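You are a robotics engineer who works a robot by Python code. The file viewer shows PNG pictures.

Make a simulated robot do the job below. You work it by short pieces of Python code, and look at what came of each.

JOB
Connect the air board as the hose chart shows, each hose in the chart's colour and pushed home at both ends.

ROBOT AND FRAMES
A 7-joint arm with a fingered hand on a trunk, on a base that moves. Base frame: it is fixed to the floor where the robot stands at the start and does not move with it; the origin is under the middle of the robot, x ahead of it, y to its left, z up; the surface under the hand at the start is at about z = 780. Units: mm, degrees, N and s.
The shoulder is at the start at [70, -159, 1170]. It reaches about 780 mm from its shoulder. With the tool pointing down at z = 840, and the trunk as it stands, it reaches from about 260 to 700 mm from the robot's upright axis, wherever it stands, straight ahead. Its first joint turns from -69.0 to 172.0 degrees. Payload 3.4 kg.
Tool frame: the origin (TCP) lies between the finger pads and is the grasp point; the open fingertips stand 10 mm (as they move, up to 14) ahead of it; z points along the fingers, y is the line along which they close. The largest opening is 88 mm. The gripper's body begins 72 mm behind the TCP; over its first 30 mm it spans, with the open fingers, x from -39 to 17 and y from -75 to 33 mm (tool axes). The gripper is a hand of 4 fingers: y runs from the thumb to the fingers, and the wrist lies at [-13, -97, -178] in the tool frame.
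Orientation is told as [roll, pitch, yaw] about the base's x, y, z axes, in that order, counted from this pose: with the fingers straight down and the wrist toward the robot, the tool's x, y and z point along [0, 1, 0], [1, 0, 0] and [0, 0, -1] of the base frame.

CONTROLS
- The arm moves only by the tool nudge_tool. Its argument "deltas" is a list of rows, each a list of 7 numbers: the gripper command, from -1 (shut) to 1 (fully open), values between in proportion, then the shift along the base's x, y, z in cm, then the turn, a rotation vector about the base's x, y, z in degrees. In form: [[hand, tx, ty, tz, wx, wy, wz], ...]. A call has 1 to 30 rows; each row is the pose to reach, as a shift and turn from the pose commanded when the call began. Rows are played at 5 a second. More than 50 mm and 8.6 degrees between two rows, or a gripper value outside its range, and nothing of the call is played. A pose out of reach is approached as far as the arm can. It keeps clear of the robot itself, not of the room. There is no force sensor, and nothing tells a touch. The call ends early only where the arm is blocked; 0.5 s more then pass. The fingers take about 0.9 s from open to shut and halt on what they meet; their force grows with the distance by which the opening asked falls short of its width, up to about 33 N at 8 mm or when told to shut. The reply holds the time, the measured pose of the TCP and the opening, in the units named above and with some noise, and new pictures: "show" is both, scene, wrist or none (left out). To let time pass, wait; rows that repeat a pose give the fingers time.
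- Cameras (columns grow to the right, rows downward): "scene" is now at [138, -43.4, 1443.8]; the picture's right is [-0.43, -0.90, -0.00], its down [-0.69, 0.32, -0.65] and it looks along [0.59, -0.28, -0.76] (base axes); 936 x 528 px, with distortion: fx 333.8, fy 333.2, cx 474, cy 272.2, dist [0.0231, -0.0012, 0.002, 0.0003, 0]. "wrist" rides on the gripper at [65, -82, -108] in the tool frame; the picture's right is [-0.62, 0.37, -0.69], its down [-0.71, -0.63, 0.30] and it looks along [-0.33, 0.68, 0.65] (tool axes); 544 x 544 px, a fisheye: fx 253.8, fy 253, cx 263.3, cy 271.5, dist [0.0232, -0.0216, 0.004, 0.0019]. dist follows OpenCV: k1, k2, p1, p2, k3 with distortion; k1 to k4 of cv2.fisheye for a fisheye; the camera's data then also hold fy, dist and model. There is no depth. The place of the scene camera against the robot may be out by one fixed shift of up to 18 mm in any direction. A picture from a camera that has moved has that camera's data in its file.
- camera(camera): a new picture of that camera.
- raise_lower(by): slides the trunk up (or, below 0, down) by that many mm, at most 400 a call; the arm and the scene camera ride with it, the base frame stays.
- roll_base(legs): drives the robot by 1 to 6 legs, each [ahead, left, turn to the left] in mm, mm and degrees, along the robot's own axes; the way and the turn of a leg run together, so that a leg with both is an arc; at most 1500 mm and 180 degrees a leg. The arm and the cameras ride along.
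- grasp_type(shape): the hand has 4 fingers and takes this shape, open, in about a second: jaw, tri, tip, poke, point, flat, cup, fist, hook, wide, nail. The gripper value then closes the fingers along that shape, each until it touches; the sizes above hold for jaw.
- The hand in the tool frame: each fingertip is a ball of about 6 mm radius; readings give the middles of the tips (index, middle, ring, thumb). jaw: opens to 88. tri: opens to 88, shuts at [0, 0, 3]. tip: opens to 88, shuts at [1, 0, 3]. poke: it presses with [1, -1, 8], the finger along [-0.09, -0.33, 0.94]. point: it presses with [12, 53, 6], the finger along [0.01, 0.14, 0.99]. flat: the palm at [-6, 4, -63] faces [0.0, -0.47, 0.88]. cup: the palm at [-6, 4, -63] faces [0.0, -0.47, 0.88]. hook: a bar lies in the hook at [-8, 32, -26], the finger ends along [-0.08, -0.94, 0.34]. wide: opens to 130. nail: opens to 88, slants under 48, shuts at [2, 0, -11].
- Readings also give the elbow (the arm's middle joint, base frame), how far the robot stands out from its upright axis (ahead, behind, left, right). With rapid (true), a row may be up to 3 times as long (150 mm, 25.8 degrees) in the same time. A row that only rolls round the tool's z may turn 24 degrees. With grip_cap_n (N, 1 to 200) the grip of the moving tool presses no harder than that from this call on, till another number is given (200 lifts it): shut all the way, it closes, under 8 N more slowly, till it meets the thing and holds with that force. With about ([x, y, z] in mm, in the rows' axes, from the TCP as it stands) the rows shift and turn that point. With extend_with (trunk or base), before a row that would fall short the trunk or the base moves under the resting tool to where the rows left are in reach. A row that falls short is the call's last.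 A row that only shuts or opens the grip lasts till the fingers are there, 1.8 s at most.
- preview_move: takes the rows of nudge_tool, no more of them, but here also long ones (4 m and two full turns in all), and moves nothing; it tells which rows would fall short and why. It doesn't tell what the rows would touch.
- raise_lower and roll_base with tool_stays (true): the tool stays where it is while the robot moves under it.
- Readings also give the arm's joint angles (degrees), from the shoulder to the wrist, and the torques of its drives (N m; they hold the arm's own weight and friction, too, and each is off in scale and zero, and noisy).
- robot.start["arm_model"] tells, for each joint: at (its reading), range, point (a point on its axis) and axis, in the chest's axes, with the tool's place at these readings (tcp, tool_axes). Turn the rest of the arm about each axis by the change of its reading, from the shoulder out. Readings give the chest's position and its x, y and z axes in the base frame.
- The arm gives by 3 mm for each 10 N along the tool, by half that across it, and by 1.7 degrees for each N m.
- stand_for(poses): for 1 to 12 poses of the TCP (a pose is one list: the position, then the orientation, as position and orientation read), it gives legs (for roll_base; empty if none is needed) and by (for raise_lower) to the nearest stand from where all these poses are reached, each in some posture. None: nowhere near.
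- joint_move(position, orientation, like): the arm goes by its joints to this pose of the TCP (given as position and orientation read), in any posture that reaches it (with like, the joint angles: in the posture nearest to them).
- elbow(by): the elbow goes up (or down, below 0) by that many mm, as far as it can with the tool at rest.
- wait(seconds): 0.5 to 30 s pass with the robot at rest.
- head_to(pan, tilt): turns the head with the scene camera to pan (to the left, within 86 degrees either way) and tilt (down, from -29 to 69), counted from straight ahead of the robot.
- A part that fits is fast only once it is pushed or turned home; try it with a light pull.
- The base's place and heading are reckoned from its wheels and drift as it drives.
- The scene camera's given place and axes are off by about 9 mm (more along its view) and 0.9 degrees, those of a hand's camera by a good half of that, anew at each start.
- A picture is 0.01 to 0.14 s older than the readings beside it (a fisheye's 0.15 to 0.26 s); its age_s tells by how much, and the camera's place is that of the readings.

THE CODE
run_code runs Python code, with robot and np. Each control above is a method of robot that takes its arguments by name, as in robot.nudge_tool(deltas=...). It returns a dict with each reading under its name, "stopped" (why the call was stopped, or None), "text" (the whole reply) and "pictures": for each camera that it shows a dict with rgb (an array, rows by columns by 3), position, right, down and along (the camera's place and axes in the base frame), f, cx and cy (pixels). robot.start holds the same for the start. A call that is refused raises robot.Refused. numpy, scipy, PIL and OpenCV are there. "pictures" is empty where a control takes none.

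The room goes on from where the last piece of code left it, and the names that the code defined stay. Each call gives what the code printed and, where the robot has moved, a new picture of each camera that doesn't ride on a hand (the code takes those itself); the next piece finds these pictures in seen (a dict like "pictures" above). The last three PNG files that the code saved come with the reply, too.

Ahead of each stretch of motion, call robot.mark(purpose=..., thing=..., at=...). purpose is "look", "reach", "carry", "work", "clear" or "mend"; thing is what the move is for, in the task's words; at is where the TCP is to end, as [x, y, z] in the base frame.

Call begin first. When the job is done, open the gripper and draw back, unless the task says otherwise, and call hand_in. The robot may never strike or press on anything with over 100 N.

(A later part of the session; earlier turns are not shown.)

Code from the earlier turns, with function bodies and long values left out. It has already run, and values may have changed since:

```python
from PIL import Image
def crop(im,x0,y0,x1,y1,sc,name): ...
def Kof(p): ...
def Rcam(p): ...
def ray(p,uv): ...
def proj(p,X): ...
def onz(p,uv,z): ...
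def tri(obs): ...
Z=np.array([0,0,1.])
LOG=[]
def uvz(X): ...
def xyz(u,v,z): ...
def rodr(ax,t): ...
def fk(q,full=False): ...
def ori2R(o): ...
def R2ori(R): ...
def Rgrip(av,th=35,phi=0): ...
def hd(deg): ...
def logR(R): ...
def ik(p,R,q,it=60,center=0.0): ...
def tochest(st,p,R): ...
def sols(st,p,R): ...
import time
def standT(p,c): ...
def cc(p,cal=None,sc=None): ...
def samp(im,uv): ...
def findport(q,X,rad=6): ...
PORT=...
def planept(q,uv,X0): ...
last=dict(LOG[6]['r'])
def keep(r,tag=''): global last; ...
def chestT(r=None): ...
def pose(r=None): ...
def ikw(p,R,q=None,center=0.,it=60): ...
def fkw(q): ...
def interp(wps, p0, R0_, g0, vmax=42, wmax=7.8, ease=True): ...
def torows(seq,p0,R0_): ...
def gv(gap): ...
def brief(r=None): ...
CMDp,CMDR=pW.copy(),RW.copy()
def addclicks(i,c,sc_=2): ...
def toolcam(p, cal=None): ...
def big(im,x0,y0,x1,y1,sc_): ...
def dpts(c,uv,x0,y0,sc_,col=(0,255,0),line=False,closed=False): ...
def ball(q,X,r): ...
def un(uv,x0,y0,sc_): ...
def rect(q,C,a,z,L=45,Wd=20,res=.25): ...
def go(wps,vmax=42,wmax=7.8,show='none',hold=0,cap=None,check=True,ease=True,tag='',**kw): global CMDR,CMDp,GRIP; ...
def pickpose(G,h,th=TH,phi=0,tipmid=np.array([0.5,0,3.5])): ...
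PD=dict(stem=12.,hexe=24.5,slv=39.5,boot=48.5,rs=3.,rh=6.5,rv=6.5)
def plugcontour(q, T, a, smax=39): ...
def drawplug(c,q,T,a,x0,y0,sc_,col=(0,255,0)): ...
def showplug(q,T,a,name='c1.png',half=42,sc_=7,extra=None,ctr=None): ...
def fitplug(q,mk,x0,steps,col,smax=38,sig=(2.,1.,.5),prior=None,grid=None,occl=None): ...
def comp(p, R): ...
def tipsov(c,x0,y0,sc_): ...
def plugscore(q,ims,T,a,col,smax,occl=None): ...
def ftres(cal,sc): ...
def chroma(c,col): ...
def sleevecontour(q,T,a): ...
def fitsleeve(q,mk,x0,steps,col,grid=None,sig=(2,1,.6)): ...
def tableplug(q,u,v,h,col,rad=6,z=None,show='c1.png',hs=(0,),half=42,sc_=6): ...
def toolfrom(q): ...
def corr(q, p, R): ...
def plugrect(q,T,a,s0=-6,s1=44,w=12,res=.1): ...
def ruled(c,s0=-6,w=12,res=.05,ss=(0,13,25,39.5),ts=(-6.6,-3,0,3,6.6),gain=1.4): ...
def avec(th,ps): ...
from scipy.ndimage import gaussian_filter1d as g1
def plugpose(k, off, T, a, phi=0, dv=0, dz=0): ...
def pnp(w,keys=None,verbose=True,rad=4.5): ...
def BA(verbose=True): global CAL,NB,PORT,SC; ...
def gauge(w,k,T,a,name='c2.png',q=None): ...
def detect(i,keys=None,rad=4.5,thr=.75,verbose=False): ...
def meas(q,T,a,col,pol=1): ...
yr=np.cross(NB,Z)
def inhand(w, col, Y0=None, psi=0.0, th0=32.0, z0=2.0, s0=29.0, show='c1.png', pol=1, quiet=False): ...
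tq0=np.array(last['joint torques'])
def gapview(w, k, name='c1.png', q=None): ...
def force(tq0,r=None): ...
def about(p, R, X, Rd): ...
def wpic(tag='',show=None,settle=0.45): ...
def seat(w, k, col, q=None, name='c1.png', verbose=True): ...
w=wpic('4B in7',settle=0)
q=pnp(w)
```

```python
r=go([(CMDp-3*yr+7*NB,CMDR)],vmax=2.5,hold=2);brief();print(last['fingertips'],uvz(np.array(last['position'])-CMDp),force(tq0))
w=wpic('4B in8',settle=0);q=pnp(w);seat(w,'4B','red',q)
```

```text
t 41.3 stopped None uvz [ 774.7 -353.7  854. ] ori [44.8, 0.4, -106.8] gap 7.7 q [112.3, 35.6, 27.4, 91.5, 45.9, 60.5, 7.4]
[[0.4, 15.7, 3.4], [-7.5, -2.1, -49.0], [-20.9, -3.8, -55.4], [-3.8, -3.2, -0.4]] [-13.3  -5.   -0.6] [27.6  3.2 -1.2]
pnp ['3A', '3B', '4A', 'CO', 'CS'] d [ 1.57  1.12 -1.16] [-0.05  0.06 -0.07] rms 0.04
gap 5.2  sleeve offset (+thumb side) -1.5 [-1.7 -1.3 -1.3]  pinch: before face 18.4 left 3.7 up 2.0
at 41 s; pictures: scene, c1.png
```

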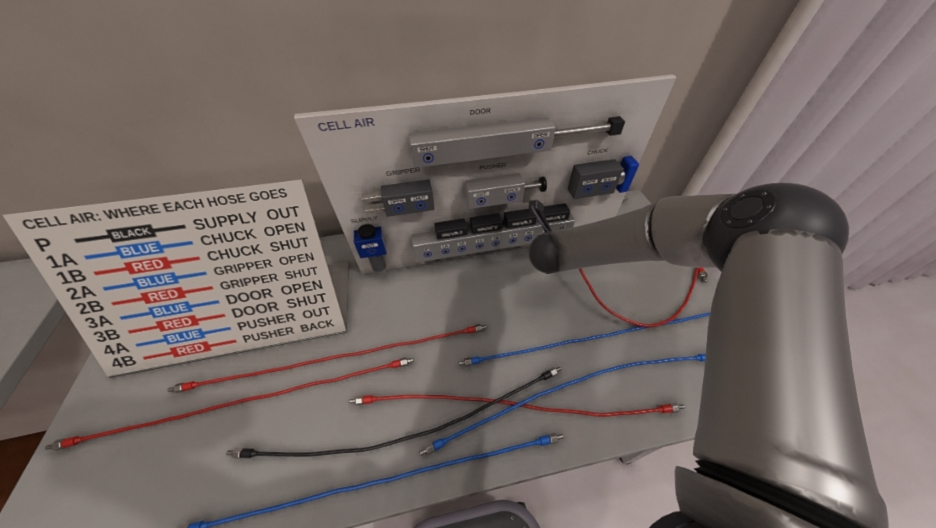

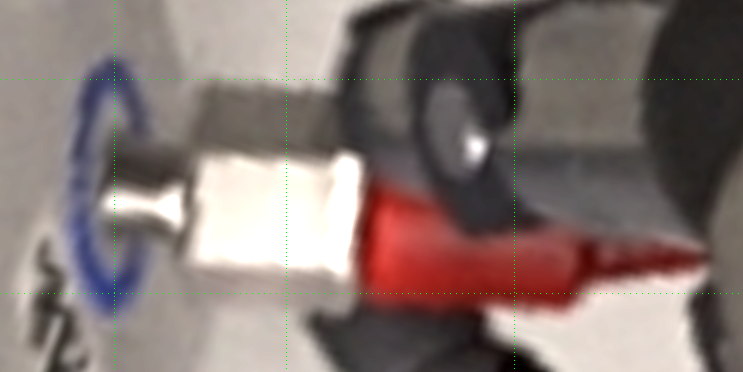

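```python
r=go([(CMDp+4*yr-10*NB,CMDR),(CMDp+6.5*yr-15*NB,CMDR)],vmax=5,hold=2);brief();print(last['fingertips'],uvz(np.array(last['position'])-CMDp),force(tq0))
w=wpic('4B in9',settle=0);q=pnp(w);seat(w,'4B','red',q,name=None);A=gapview(w,'4B',None,q)
r=go([(CMDp-5*NB+1*yr,CMDR)],vmax=2.5,hold=2);brief();print(last['fingertips'],uvz(np.array(last['position'])-CMDp),force(tq0))
w=wpic('4B in10',settle=0);q=pnp(w);seat(w,'4B','red',q,name=None);B=gapview(w,'4B',None,q)
Image.fromarray(np.vstack([A,B])).save('c1.png')
```

```text
t 42.6 stopped None uvz [ 773.1 -353.9  853.3] ori [45.3, 0.3, -105.8] gap 7.8 q [113.6, 37.2, 26.5, 94.2, 43.2, 60.6, 8.9]
[[0.2, 14.1, 5.3], [-7.5, -2.1, -49.0], [-20.9, -3.8, -55.4], [-3.3, -3.5, -0.5]] [ 0.1  1.4 -1.3] [ 2.5 -2.5 -0.6]
pnp ['3A', '3B', '4A', 'CO', 'CS'] d [1.82 1.36 0.19] [ 0.01  0.03 -0.06] rms 0.04
gap 5.0  sleeve offset (+thumb side) -1.8 [-1.8 -2.  -1.4]  pinch: before face 20.4 left 3.3 up 1.9
t 44.1 stopped None uvz [ 771.8 -354.9  853.5] ori [45.4, 0.5, -105.5] gap 7.8 q [114.0, 37.8, 26.2, 95.1, 42.4, 60.6, 9.4]
[[0.2, 14.1, 5.3], [-7.5, -2.1, -49.0], [-20.9, -3.8, -55.4], [-2.5, -5.0, 0.0]] [ 3.8  1.5 -1.1] [-9.4 -3.5  1.7]
pnp ['3A', '3B', '4A', 'CO', 'CS'] d [ 1.06  2.25 -0.88] [-0.01  0.07 -0.06] rms 0.04
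gap 5.1  sleeve offset (+thumb side) -2.0 [-2.  -2.1 -1.7]  pinch: before face 22.1 left 2.4 up 1.7
at 44 s; pictures: scene, c1.png
```

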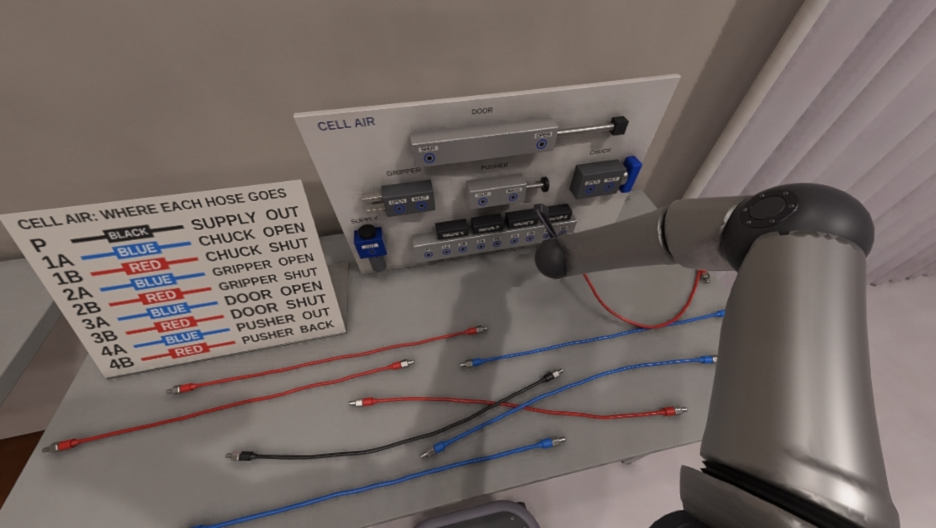

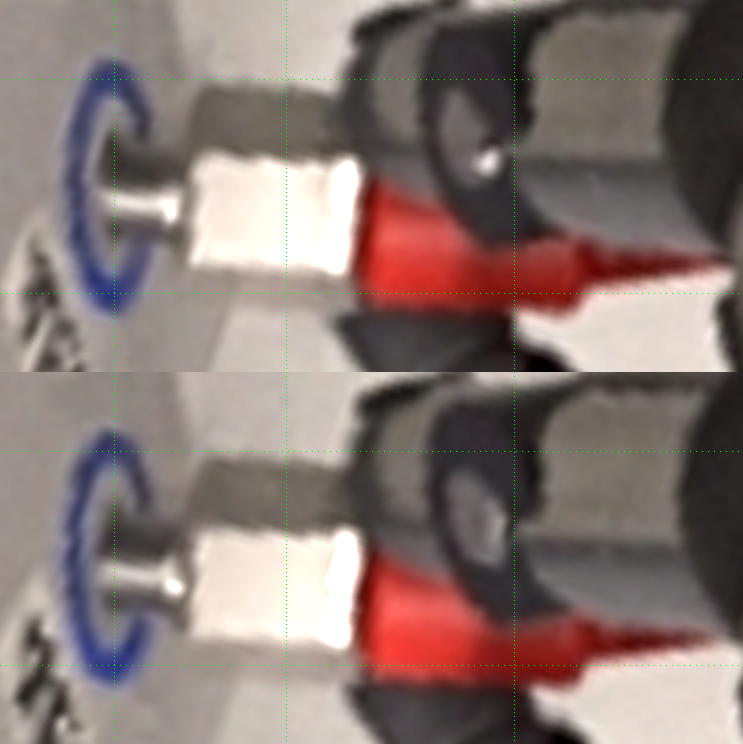

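```python
robot.mark(purpose='mend',thing='grip the red plug in 4B anew',at=list(PORT['4B']-24*NB))
r=go([(CMDp+3*NB+1.5*yr,CMDR,-1)],vmax=4)
r=go([(CMDp+1.5*yr,CMDR,gv(24))],hold=3);brief();print(last['fingertips'],uvz(np.array(last['position'])-CMDp))
tq0=np.array(last['joint torques'])
w=wpic('4B free',settle=0);q=pnp(w);seat(w,'4B','red',q)
```

```text
t 46.1 stopped None uvz [ 771.4 -359.6  854.8] ori [45.3, 0.4, -105.6] gap 22.6 q [114.1, 38.0, 26.0, 94.6, 42.6, 60.2, 8.9]
[[-0.3, 18.1, 3.9], [-7.0, -1.8, -40.9], [-20.8, -5.6, -46.8], [0.1, -18.7, 2.9]] [ 0.3 -0.3  0.2]
pnp ['3A', '3B', '4A', 'CO', 'CS'] d [ 1.02  1.42 -0.71] [-0.   -0.05 -0.13] rms 0.03
gap 5.7  sleeve offset (+thumb side) -0.2 [-0.1 -0.3 -0.2]  pinch: before face 22.7 left -2.6 up 2.4
at 46 s; pictures: scene, c1.png
```

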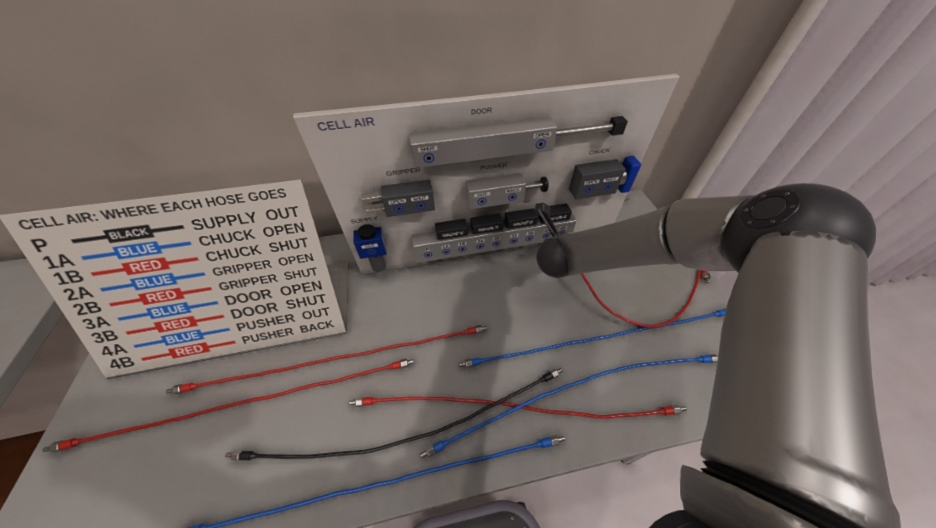

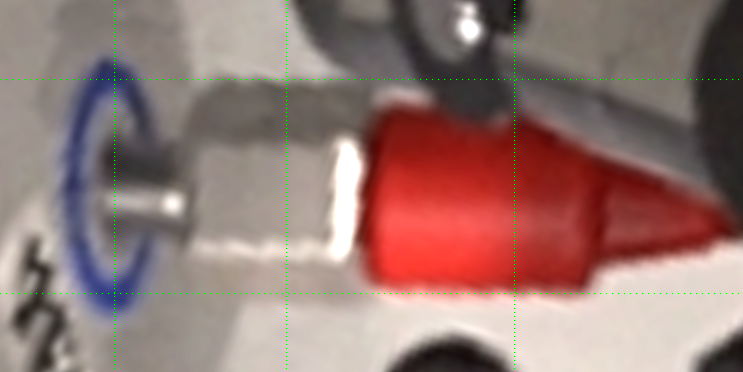

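```python
Rn=Rgrip(NB,52);pn_=PORT['4B']-23.5*NB-Rn@np.array([0,0.5,3.])
p1,R1=corr(q,pn_,Rn)
r=go([(p1,R1)],vmax=4,wmax=4)
r=go([(p1,R1,-1)],hold=3);brief();print(last['fingertips']);tq0=np.array(last['joint torques'])
w=wpic('4B regrip',settle=0);q=pnp(w);seat(w,'4B','red',q,name=None);A=gapview(w,'4B',None,q)
robot.mark(purpose='work',thing='push the red plug home in 4B',at=list(PORT['4B']-17*NB))
r=go([(CMDp+16*NB-4.5*yr+.5*Z,CMDR)],vmax=4,hold=2);brief();print(last['fingertips'],uvz(np.array(last['position'])-CMDp),force(tq0))
w=wpic('4B in11',settle=0);q=pnp(w);seat(w,'4B','red',q,name=None);B=gapview(w,'4B',None,q)
Image.fromarray(np.vstack([A,B])).save('c1.png')
```

```text
t 48.8 stopped None uvz [ 769.8 -356.8  852.5] ori [52.1, -0.1, -105.6] gap 4.7 q [111.8, 38.6, 25.9, 96.6, 33.4, 63.6, 19.0]
[[0.7, 9.8, 4.7], [-7.6, -2.6, -46.9], [-20.8, -5.7, -52.2], [-0.3, -9.0, 1.4]]
pnp ['3A', '3B', '4A', 'CO', 'CS'] d [ 1.26  2.1  -0.56] [ 0.07 -0.01 -0.1 ] rms 0.03
gap 5.6  sleeve offset (+thumb side) -0.4 [-0.4 -0.3 -0.5]  pinch: before face 23.8 left -0.1 up 0.7
t 50.4 stopped None uvz [ 774.2 -354.2  853.6] ori [51.9, -0.2, -106.4] gap 5.5 q [110.7, 36.9, 26.8, 94.1, 35.7, 63.2, 17.9]
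[[-0.1, 13.4, 3.9], [-7.2, -2.1, -48.3], [-20.8, -3.8, -55.1], [-3.1, -5.4, -0.2]] [-11.4  -1.6   0.8] [22.5  3.4 -0.4]
pnp ['3A', '3B', '4A', 'CO', 'CS'] d [2.14 1.39 0.18] [-0.11  0.08 -0.02] rms 0.04
gap 5.4  sleeve offset (+thumb side) -1.0 [-1.1 -1.2 -0.6]  pinch: before face 20.4 left 1.8 up 1.4
at 50 s; pictures: scene, c1.png
```

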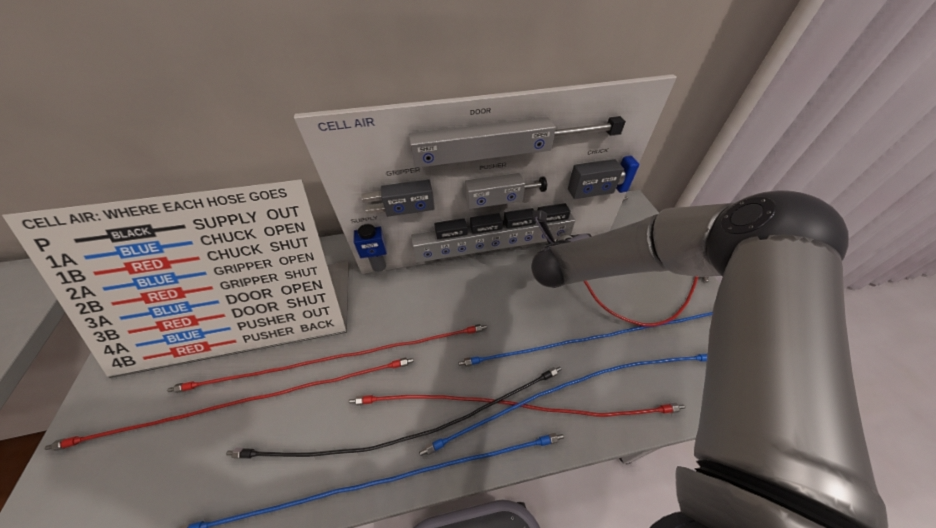

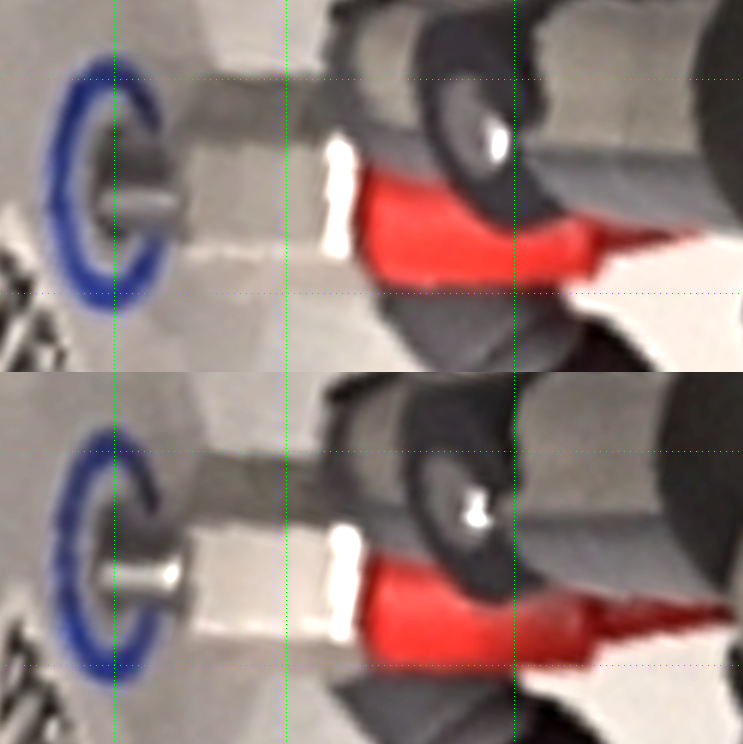

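```python
r=go([(CMDp+9*NB-2*yr-.5*Z,CMDR)],vmax=3,hold=2);brief();print(last['fingertips'],uvz(np.array(last['position'])-CMDp),force(tq0))
w=wpic('4B in12',settle=0);q=pnp(w);seat(w,'4B','red',q)
```

```text
t 51.7 stopped None uvz [ 774.6 -354.4  853.2] ori [51.5, 0.0, -106.8] gap 5.6 q [109.9, 36.0, 27.2, 92.3, 37.2, 62.5, 17.0]
[[0.2, 13.8, 4.4], [-7.2, -2.1, -48.3], [-20.8, -3.8, -55.1], [-2.4, -3.9, 0.0]] [-20.1  -3.9   0.9] [41.   2.1 -2.9]
pnp ['3A', '3B', '4A', 'CO', 'CS'] d [ 0.81  1.36 -1.14] [ 0.05 -0.   -0.07] rms 0.02
gap 4.8  sleeve offset (+thumb side) -1.9 [-2.  -2.2 -1.5]  pinch: before face 18.4 left 2.2 up 1.4
at 52 s; pictures: scene, c1.png
```

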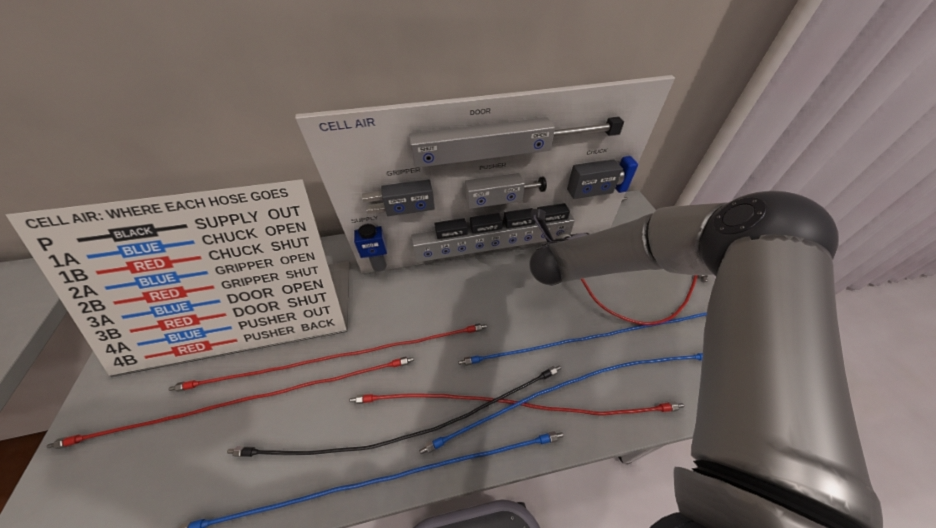

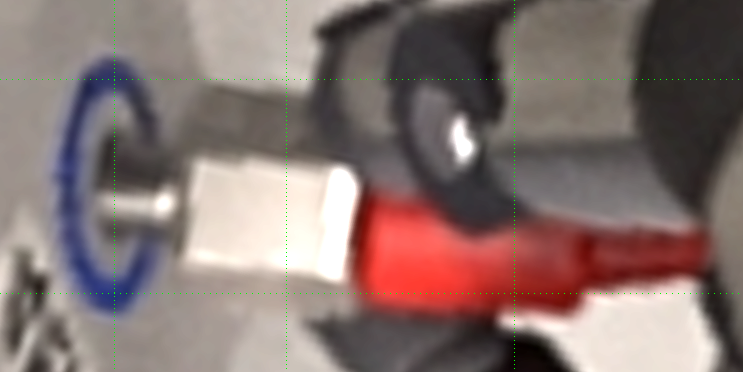

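```python
c0=CMDp-8*NB+1.5*yr;ims=[]
for nm,wp in (('down',[(c0-3.5*Z,CMDR)]),('left',[(c0-2*Z-4*yr,CMDR),(c0-6*yr,CMDR)]),('up',[(c0+2.5*Z-4*yr,CMDR),(c0+3.5*Z-1*yr,CMDR)])):
    r=go(wp,vmax=3,hold=2);print(nm,last['fingertips'][0],last['fingertips'][3],uvz(np.array(last['position'])-CMDp),force(tq0))
    w=wpic('4B wig',settle=0);q=pnp(w,verbose=False);g_,o_=seat(w,'4B','red',q,name=None);ims.append(gapview(w,'4B',None,q))
    if g_<2: break
Image.fromarray(np.vstack(ims)).save('c1.png')
```

```text
down [0.2, 13.8, 4.4] [-2.4, -3.9, 0.0] [-10.6  -2.3   4.9] [26.4  2.7 -6.9]
gap 4.6  sleeve offset (+thumb side) -1.6 [-1.6 -1.8 -1.2]  pinch: before face 18.8 left 2.6 up 0.7
left [-0.8, 16.5, 5.3] [-2.6, -1.7, -0.8] [-11.5  -5.4  -0.5] [23.7  7.8 -2.2]
gap 4.8  sleeve offset (+thumb side) -1.1 [-1.4 -1.3 -0.6]  pinch: before face 18.7 left 5.1 up 1.0
up [-0.8, 16.5, 5.3] [-3.1, -1.7, -0.1] [-13.1  -1.3  -2.2] [24.6  1.1  3.2]
gap 4.2  sleeve offset (+thumb side) -1.8 [-1.8 -2.  -1.4]  pinch: before face 18.6 left 5.0 up 2.0
at 55 s; pictures: scene, c1.png
```

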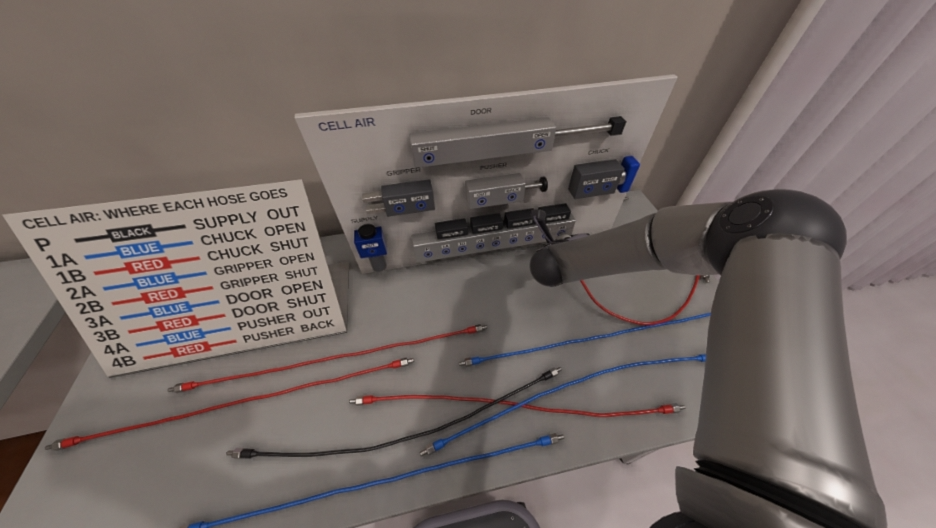

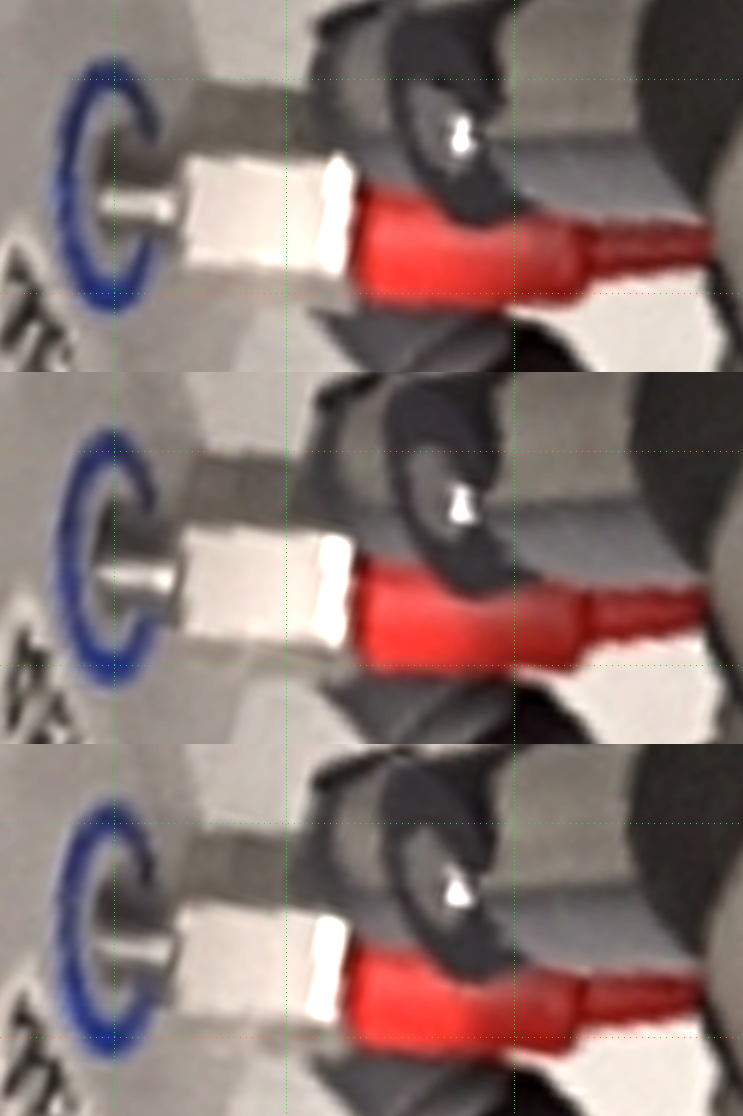

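```python
ims=[]
for n,dz in enumerate((-2,0)):
    c0=CMDp+dz*Z;Xp=c0+CMDR@np.array([0,7,2.5])
    r=go([about(c0,CMDR,Xp,rodr(Z,np.radians(-7)))],vmax=3,wmax=3,hold=2);print(last['fingertips'][0],last['fingertips'][3],uvz(np.array(last['position'])-CMDp),force(tq0))
    w=wpic('4B yaw',settle=0);q=pnp(w,verbose=False);g_,o_=seat(w,'4B','red',q,name=None);ims.append(gapview(w,'4B',None,q))
    if g_<1.5: break
Image.fromarray(np.vstack(ims)).save('c1.png')
```

```text
[-0.8, 16.5, 5.3] [-4.1, -2.2, -1.2] [-10.6  -2.1  -0.1] [21.1 -0.4 -0.8]
gap 4.6  sleeve offset (+thumb side) -1.7 [-1.6 -1.5 -1.8]  pinch: before face 17.3 left 5.1 up 1.9
[0.7, 16.8, 4.5] [-4.5, -0.2, -1.6] [-10.1  -0.3  -0.1] [20.7 -1.3 -0.1]
gap 4.8  sleeve offset (+thumb side) -1.8 [-1.6 -1.7 -2.1]  pinch: before face 15.0 left 5.5 up 2.1
at 58 s; pictures: scene, c1.png
```

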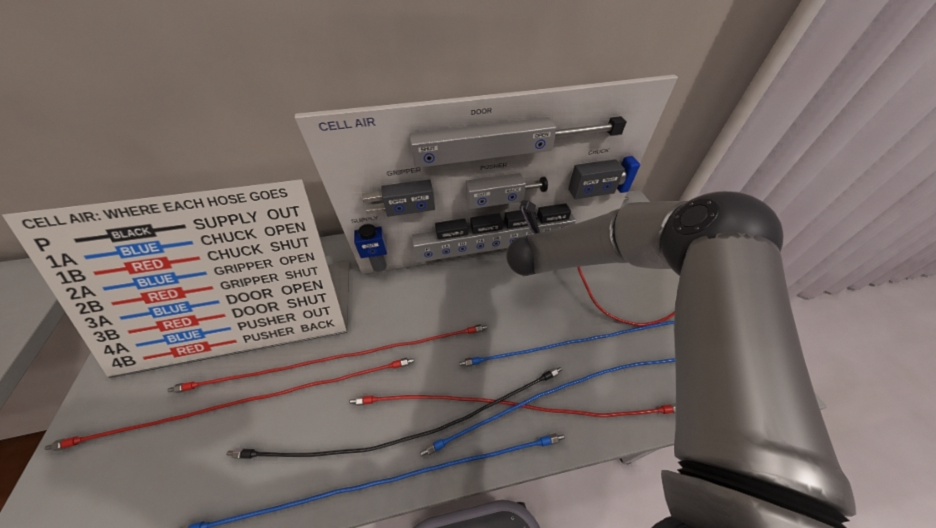

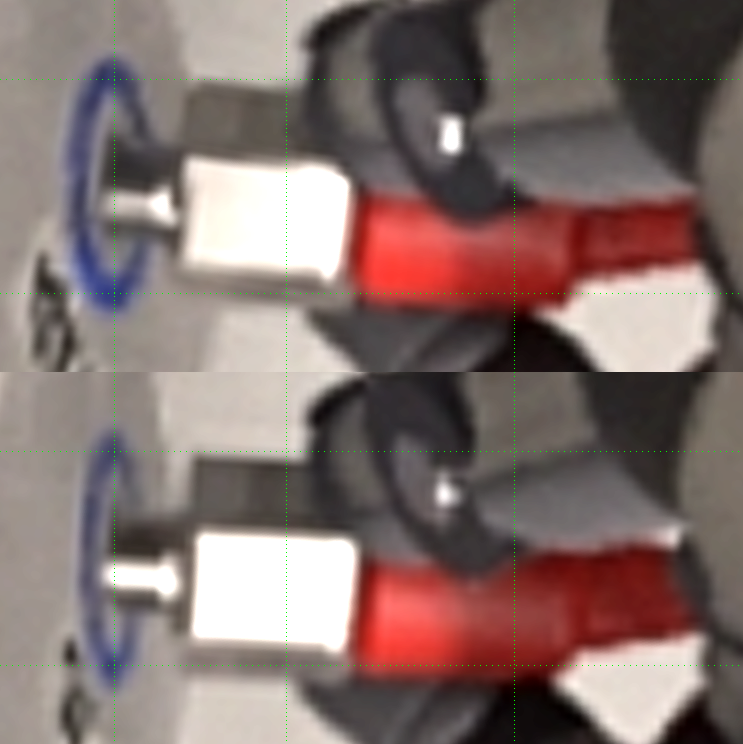

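```python
robot.mark(purpose='mend',thing='try the red plug in 4B with a light pull',at=list(PORT['4B']-24*NB))
r=go([(CMDp-11*NB+2*yr,CMDR)],vmax=6)
r=go([(CMDp+3*yr-2*NB,CMDR,gv(26))],hold=2)
w=wpic('4B free2',settle=0);q=pnp(w);print(last['fingertips']);seat(w,'4B','red',q,name=None);A=gapview(w,'4B',None,q)
Rn=Rgrip(NB,52);pn_=PORT['4B']-23.5*NB-Rn@np.array([0,0.5,3.])
p1,R1=corr(q,pn_,Rn)
r=go([(p1,R1,gv(20))],vmax=4,wmax=5,hold=2)
w=wpic('4B free3',settle=0);q=pnp(w);seat(w,'4B','red',q,name=None);B=gapview(w,'4B',None,q)
Image.fromarray(np.vstack([A,B])).save('c1.png')
```

```text
pnp ['3A', '3B', '4A', 'CO'] d [ 1.95  1.65 -1.07] [-0.    0.06 -0.1 ] rms 0.05
[[1.0, 20.3, 3.1], [-6.8, -3.0, -40.6], [-20.2, -5.9, -43.5], [0.5, -21.8, 1.9]]
gap 4.8  sleeve offset (+thumb side) -1.2 [-0.9 -1.2 -1.4]  pinch: before face 17.1 left 0.7 up 2.2
pnp ['3A', '3B', '4A', 'CO', 'CS'] d [1.72 1.71 0.37] [-0.    0.03 -0.01] rms 0.02
gap 5.1  sleeve offset (+thumb side) -0.8 [ 0.1 -1.2 -1.1]  pinch: before face 25.9 left 0.2 up -0.1
at 62 s; pictures: scene, c1.png
```

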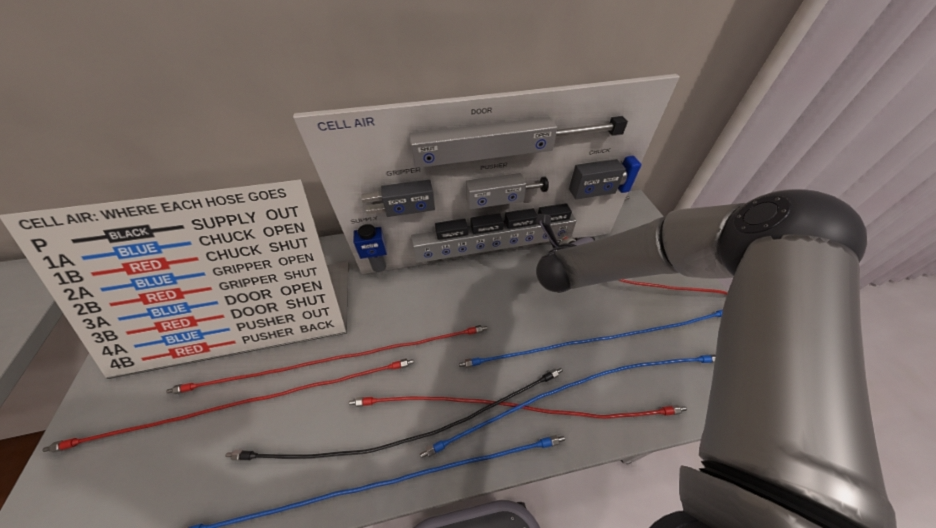

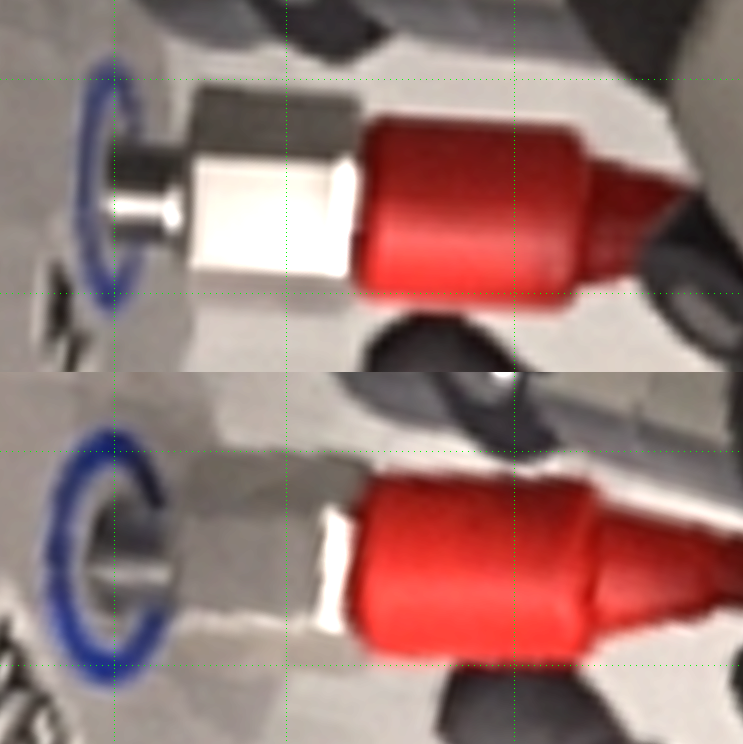

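```python
r=go([(CMDp+2*NB+.7*yr,CMDR)],vmax=4)
r=go([(CMDp,CMDR,-1)],hold=3,cap=14);print(last['finger_gap'],last['fingertips'][0],last['fingertips'][3]);tq0=np.array(last['joint torques'])
w=wpic('4B g3',settle=0);q=pnp(w,verbose=False);seat(w,'4B','red',q,name=None);A=gapview(w,'4B',None,q)
r=go([(CMDp-5*NB-.5*yr,CMDR)],vmax=2,hold=2);print(last['fingertips'][0],last['fingertips'][3],uvz(np.array(last['position'])-CMDp),force(tq0))
w=wpic('4B pull',settle=0);q=pnp(w,verbose=False);seat(w,'4B','red',q,name=None);B=gapview(w,'4B',None,q)
Image.fromarray(np.vstack([A,B])).save('c1.png')
```

```text
2.9 [2.5, 9.3, 4.0] [0.5, -10.2, 3.0]
gap 5.0  sleeve offset (+thumb side) -0.6 [-0.5 -0.5 -0.6]  pinch: before face 23.8 left -1.2 up -0.0
[2.8, 10.0, 3.7] [1.2, -10.3, 3.2] [ 3.5 -1.1 -0.6] [-6.5  0.3 -0.8]
gap 5.4  sleeve offset (+thumb side) -0.6 [-0.5 -0.5 -0.7]  pinch: before face 25.3 left -0.9 up -0.2
at 70 s; pictures: scene, c1.png
```

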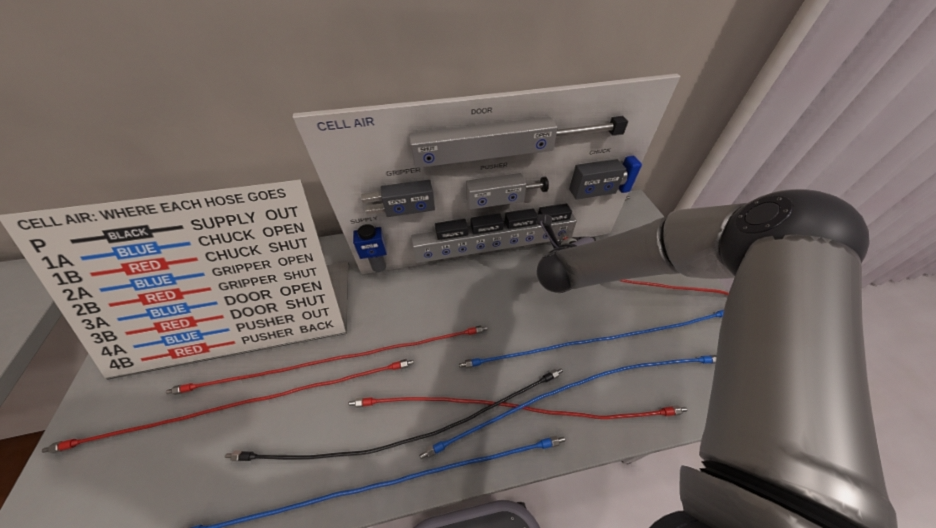

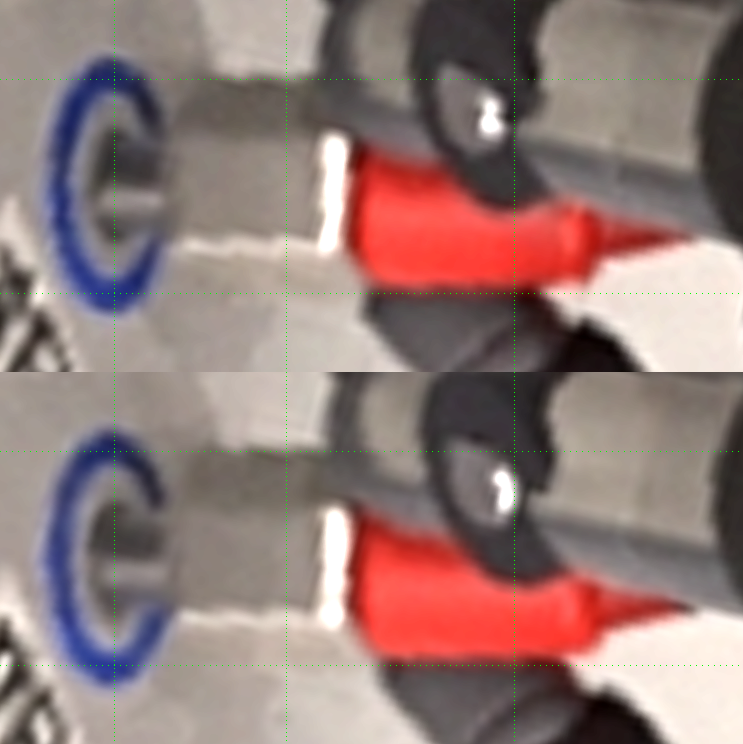

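```python
r=go([(CMDp-5*NB+1*yr,CMDR)],vmax=2,hold=2,cap=25);print(last['finger_gap'],last['fingertips'][0],last['fingertips'][3],uvz(np.array(last['position'])-CMDp),force(tq0))
w=wpic('4B pull2',settle=0);q=pnp(w,verbose=False);seat(w,'4B','red',q)
```

```text
1.5 [0.3, 9.3, 3.9] [-2.3, -10.1, 3.7] [ 0.8  0.1 -0.7] [-1.5  0.5  0.4]
gap 13.9  sleeve offset (+thumb side) -0.4 [-0.1 -0.4 -0.7]  pinch: before face 33.3 left -1.4 up -0.2
at 71 s; pictures: scene, c1.png
```

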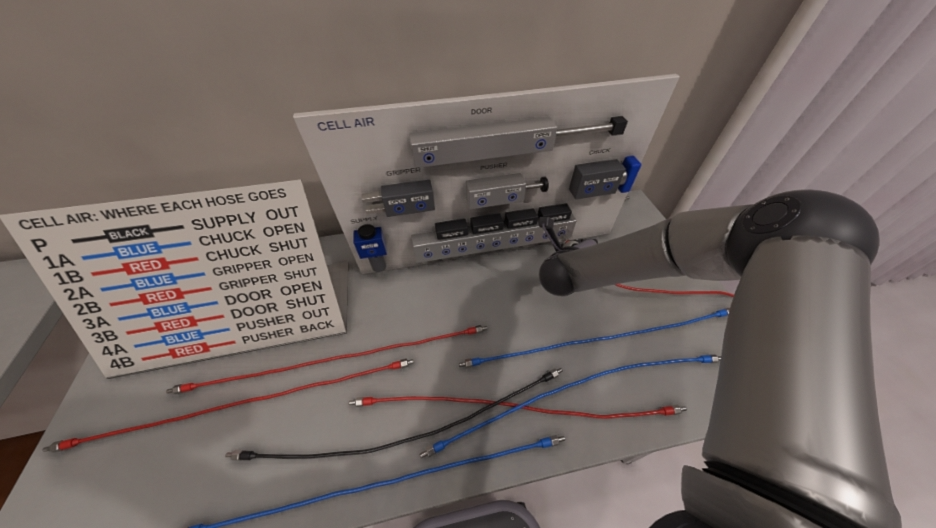

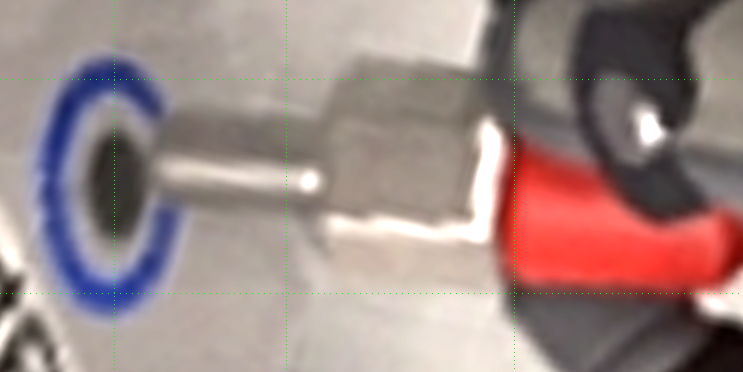

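```python
def stripfit(q,T,a,col,pol=1,first=True,tip=True):
    res=.1;W=14;S0=-10
    c=plugrect(q,T,a,S0,48,W,res).astype(np.float32);t_=np.arange(W,-W,-res);s_=np.arange(S0,48,res)
    L=np.log(c.mean(-1)+20);C=chroma(c,col);sl=lambda a_,b_:slice(int((a_-S0)/res),int((b_-S0)/res));tl=lambda a_,b_:slice(int((W-b_)/res),int((W-a_)/res))
    def pair(s1,s2,r0,r1,rng_):
        g=g1(L[:,sl(s1,s2)].mean(1),3,order=1)*pol;best=[]
        for r in np.arange(r0,r1+.01,.05):
            tt=np.arange(-rng_,rng_,.05);up=-np.interp(tt+r,t_[::-1],g[::-1]);dn=np.interp(tt-r,t_[::-1],g[::-1])
            v=np.sqrt(np.maximum(up,0)*np.maximum(dn,0));j=v.argmax();best.append((v[j],tt[j],r))
        return max(best)
    rg=5 if first else 1.2
    v1,t1,r1=pair(4,9,2.9,3.6,rg);v2,t2,r2=pair(15,19,6.3,8.1,rg)
    g=g1(C[:,sl(28,35)].mean(1),3,order=1);m=np.abs(t_+PD['rv'])<(4 if first else 1.5);t3=t_[m][g[m].argmin()]+PD['rv']
    g2=g1(C[tl(t3-6,t3-4)].mean(0),3,order=1);m=np.abs(s_-24)<(6 if first else 2.5);sj=s_[m][g2[m].argmax()]
    return dict(t=np.array([t1,t2,t3]),r=np.array([r1,r2]),sj=sj,v=np.array([v1,v2])*100)
def track(w,col,T,a,pol=1,show='c1.png',wts=(1,.7,.8),quiet=False):
    # update the plug's pose in the tool frame only across the line of sight
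    qt=toolcam(w)
    for it in range(4):
        f=stripfit(qt,T,a,col,pol,it==0);k=np.polyfit([6.5,17,31.5],f['t'],1,w=np.array(wts)*np.r_[np.clip(f['v']/1.5,.05,1),1])
        d=T-15*a-qt['position'];d/=np.linalg.norm(d);n=np.cross(a,d);n/=np.linalg.norm(n)
        ds=f['sj']-24+3.9*(d@a)
        A_=T-ds*a+k[1]*n;a=a-k[0]*n;a/=np.linalg.norm(a);T=A_
    if not quiet:
        with np.printoptions(precision=2): print('T',T,'th %.1f psi %.1f'%(np.degrees(np.arctan2(a[2],a[0])),np.degrees(np.arcsin(a[1]))),f)
    if show: Image.fromarray(ruled(plugrect(qt,T,a,res=.07,w=10),w=10,res=.07,ss=(0,12,24,40),ts=(-6.85,-3.2,3.2,6.85))).save(show)
    return T,a
PD['rv']=6.6
ig=[p['id'] for p in LOG if p['tag']=='4B g3'][0];qg=pnp(LOG[ig],verbose=False);p,R=toolfrom(qg)
T0=R.T@(PORT['4B']+7*NB-p);a0=R.T@NB;print(T0,a0*100)
Tt,at=track(w,'red',T0,a0);q=gauge(w,'4B',Tt,at)
```

```text
[19.  -0.3 26.7] [61.8 -0.2 78.6]
T [16.39 -1.99 25.45] th 55.2 psi -4.4 {'t': array([-0.05,  0.2 ,  0.  ]), 'r': array([3.45, 7.8 ]), 'sj': np.float64(22.59999999999988), 'v': array([2.08, 1.79])}
pnp ['3A', '3B', '4A', '4B', 'CO', 'CS'] d [ 0.89  1.43 -1.08] [ 0.    0.03 -0.09] rms 0.03
tip to port 4B: before face 5.2, left 1.6, up -1.5; axis left 4.3 deg, up -3.2 deg
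at 71 s; pictures: c1.png, c2.png
```

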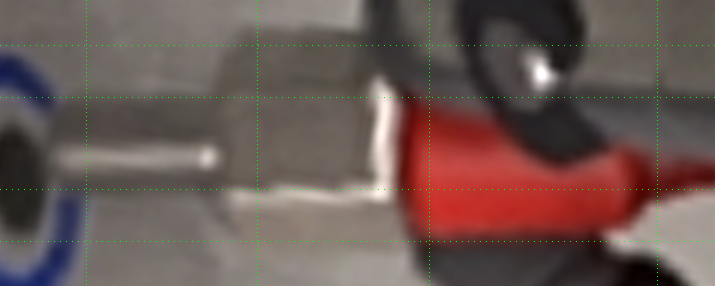

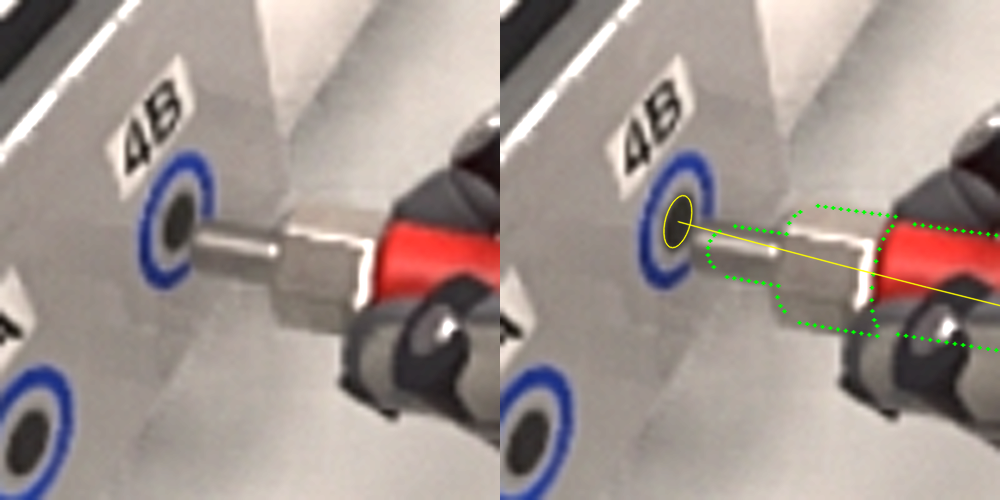

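```python
def track(w,col,T,a,pol=1,show='c1.png',wts=(1,.7,.8),quiet=False):
    qt=toolcam(w)
    for it in range(4):
        f=stripfit(qt,T,a,col,pol,it==0);k=np.polyfit([6.5,17,31.5],f['t'],1,w=np.array(wts)*np.r_[np.clip(f['v']/1.5,.05,1),1])
        d=T-15*a-qt['position'];d/=np.linalg.norm(d);n=np.cross(a,d);n/=np.linalg.norm(n)
        A_=T-(f['sj']-24)*a+k[1]*n;a=a-k[0]*n;a/=np.linalg.norm(a);T=A_
    if not quiet:
        with np.printoptions(precision=2): print('T',T,'th %.1f psi %.1f'%(np.degrees(np.arctan2(a[2],a[0])),np.degrees(np.arcsin(a[1]))),'t',f['t'],'r',f['r'],'v',f['v'])
    if show: Image.fromarray(ruled(plugrect(qt,T,a,res=.07,w=10),w=10,res=.07,ss=(0,12,24,40),ts=(-6.85,-3.2,3.2,6.85))).save(show)
    return T,a
def deepen(w,T,a,dt,dg=0.):
    # shift the tip by dt and the grip point by dg along the line of sight (+ = away from the camera)
    c=toolcam(w)['position'];G=T-29*a;T=T+dt*(T-c)/np.linalg.norm(T-c);G=G+dg*(G-c)/np.linalg.norm(G-c);return T,(T-G)/np.linalg.norm(T-G)
Tt,at=track(w,'red',Tt,at,show=None);Tt,at=deepen(w,Tt,at,-1.0)
robot.mark(purpose='work',thing='push the red plug home in 4B',at=list(PORT['4B']-17*NB))
p1,R1=corr(q,*plugpose('4B',2.5,Tt,at))
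r=go([(p1,R1)],vmax=3,wmax=3,hold=2);tq0=np.array(last['joint torques'])
w=wpic('4B n4',settle=0);Tt,at=track(w,'red',Tt,at,show=None);q=gauge(w,'4B',Tt,at,name=None);ims=[gapview(w,'4B',None,q)]
p1,R1=corr(q,*plugpose('4B',-2,Tt,at))
r=go([(p1-3*NB,CMDR),(p1,CMDR)],vmax=2.5,hold=2);print(uvz(np.array(last['position'])-CMDp),force(tq0))
w=wpic('4B s1',settle=0);q=pnp(w,verbose=False);seat(w,'4B','red',q,name=None);ims.append(gapview(w,'4B',None,q))
Image.fromarray(np.vstack(ims)).save('c1.png')
```

```text
T [17.18 -2.11 26.6 ] th 55.3 psi -4.5 t [-0.05  0.15 -0.1 ] r [3.45 7.85] v [2.   1.38]
T [17.   -3.29 26.07] th 54.8 psi -6.8 t [-0.05  0.2  -0.1 ] r [3.35 7.7 ] v [2.79 1.8 ]
pnp ['3A', '3B', '4A', 'CO', 'CS'] d [ 2.03  1.06 -0.87] [-0.07  0.07  0.02] rms 0.03
tip to port 4B: before face 2.3, left 0.7, up -1.0; axis left 1.2 deg, up -0.9 deg
[-0.6 -1.2 -1.1] [ 0.3  0.1 -0.2]
gap 9.6  sleeve offset (+thumb side) 2.2 [3.2 3.4 0.1]  pinch: before face 27.1 left -1.6 up -0.3
at 74 s; pictures: scene, c1.png
```

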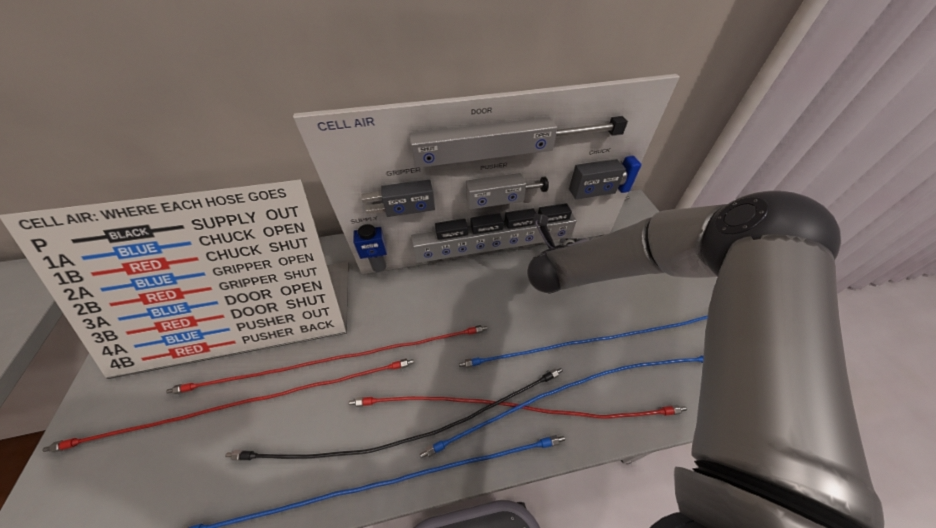

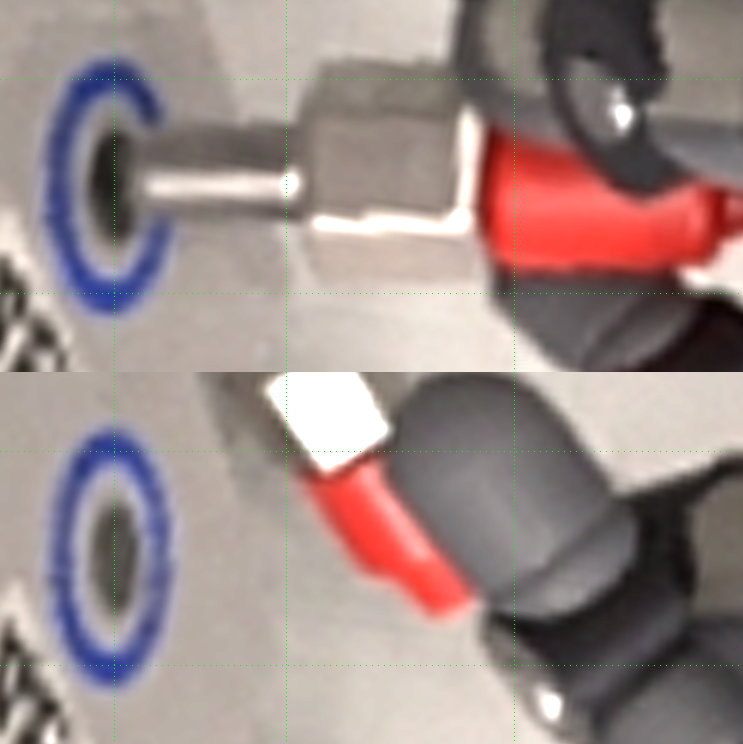

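```python
r=keep(robot.wait(seconds=1.0));brief();print(last['fingertips'])
w=wpic('dropped',2,settle=0)
```

```text
t 77.3 stopped None uvz [ 765.5 -359.2  851.1] ori [54.0, 0.0, -111.2] gap 0.0 q [110.1, 36.2, 26.8, 95.5, 36.8, 68.3, 22.8]
[[2.8, -6.8, -0.6], [-8.1, -1.6, -43.4], [-21.4, -6.2, -50.9], [-4.2, 3.1, -0.6]]
at 77 s; pictures: scene, w0.png
```

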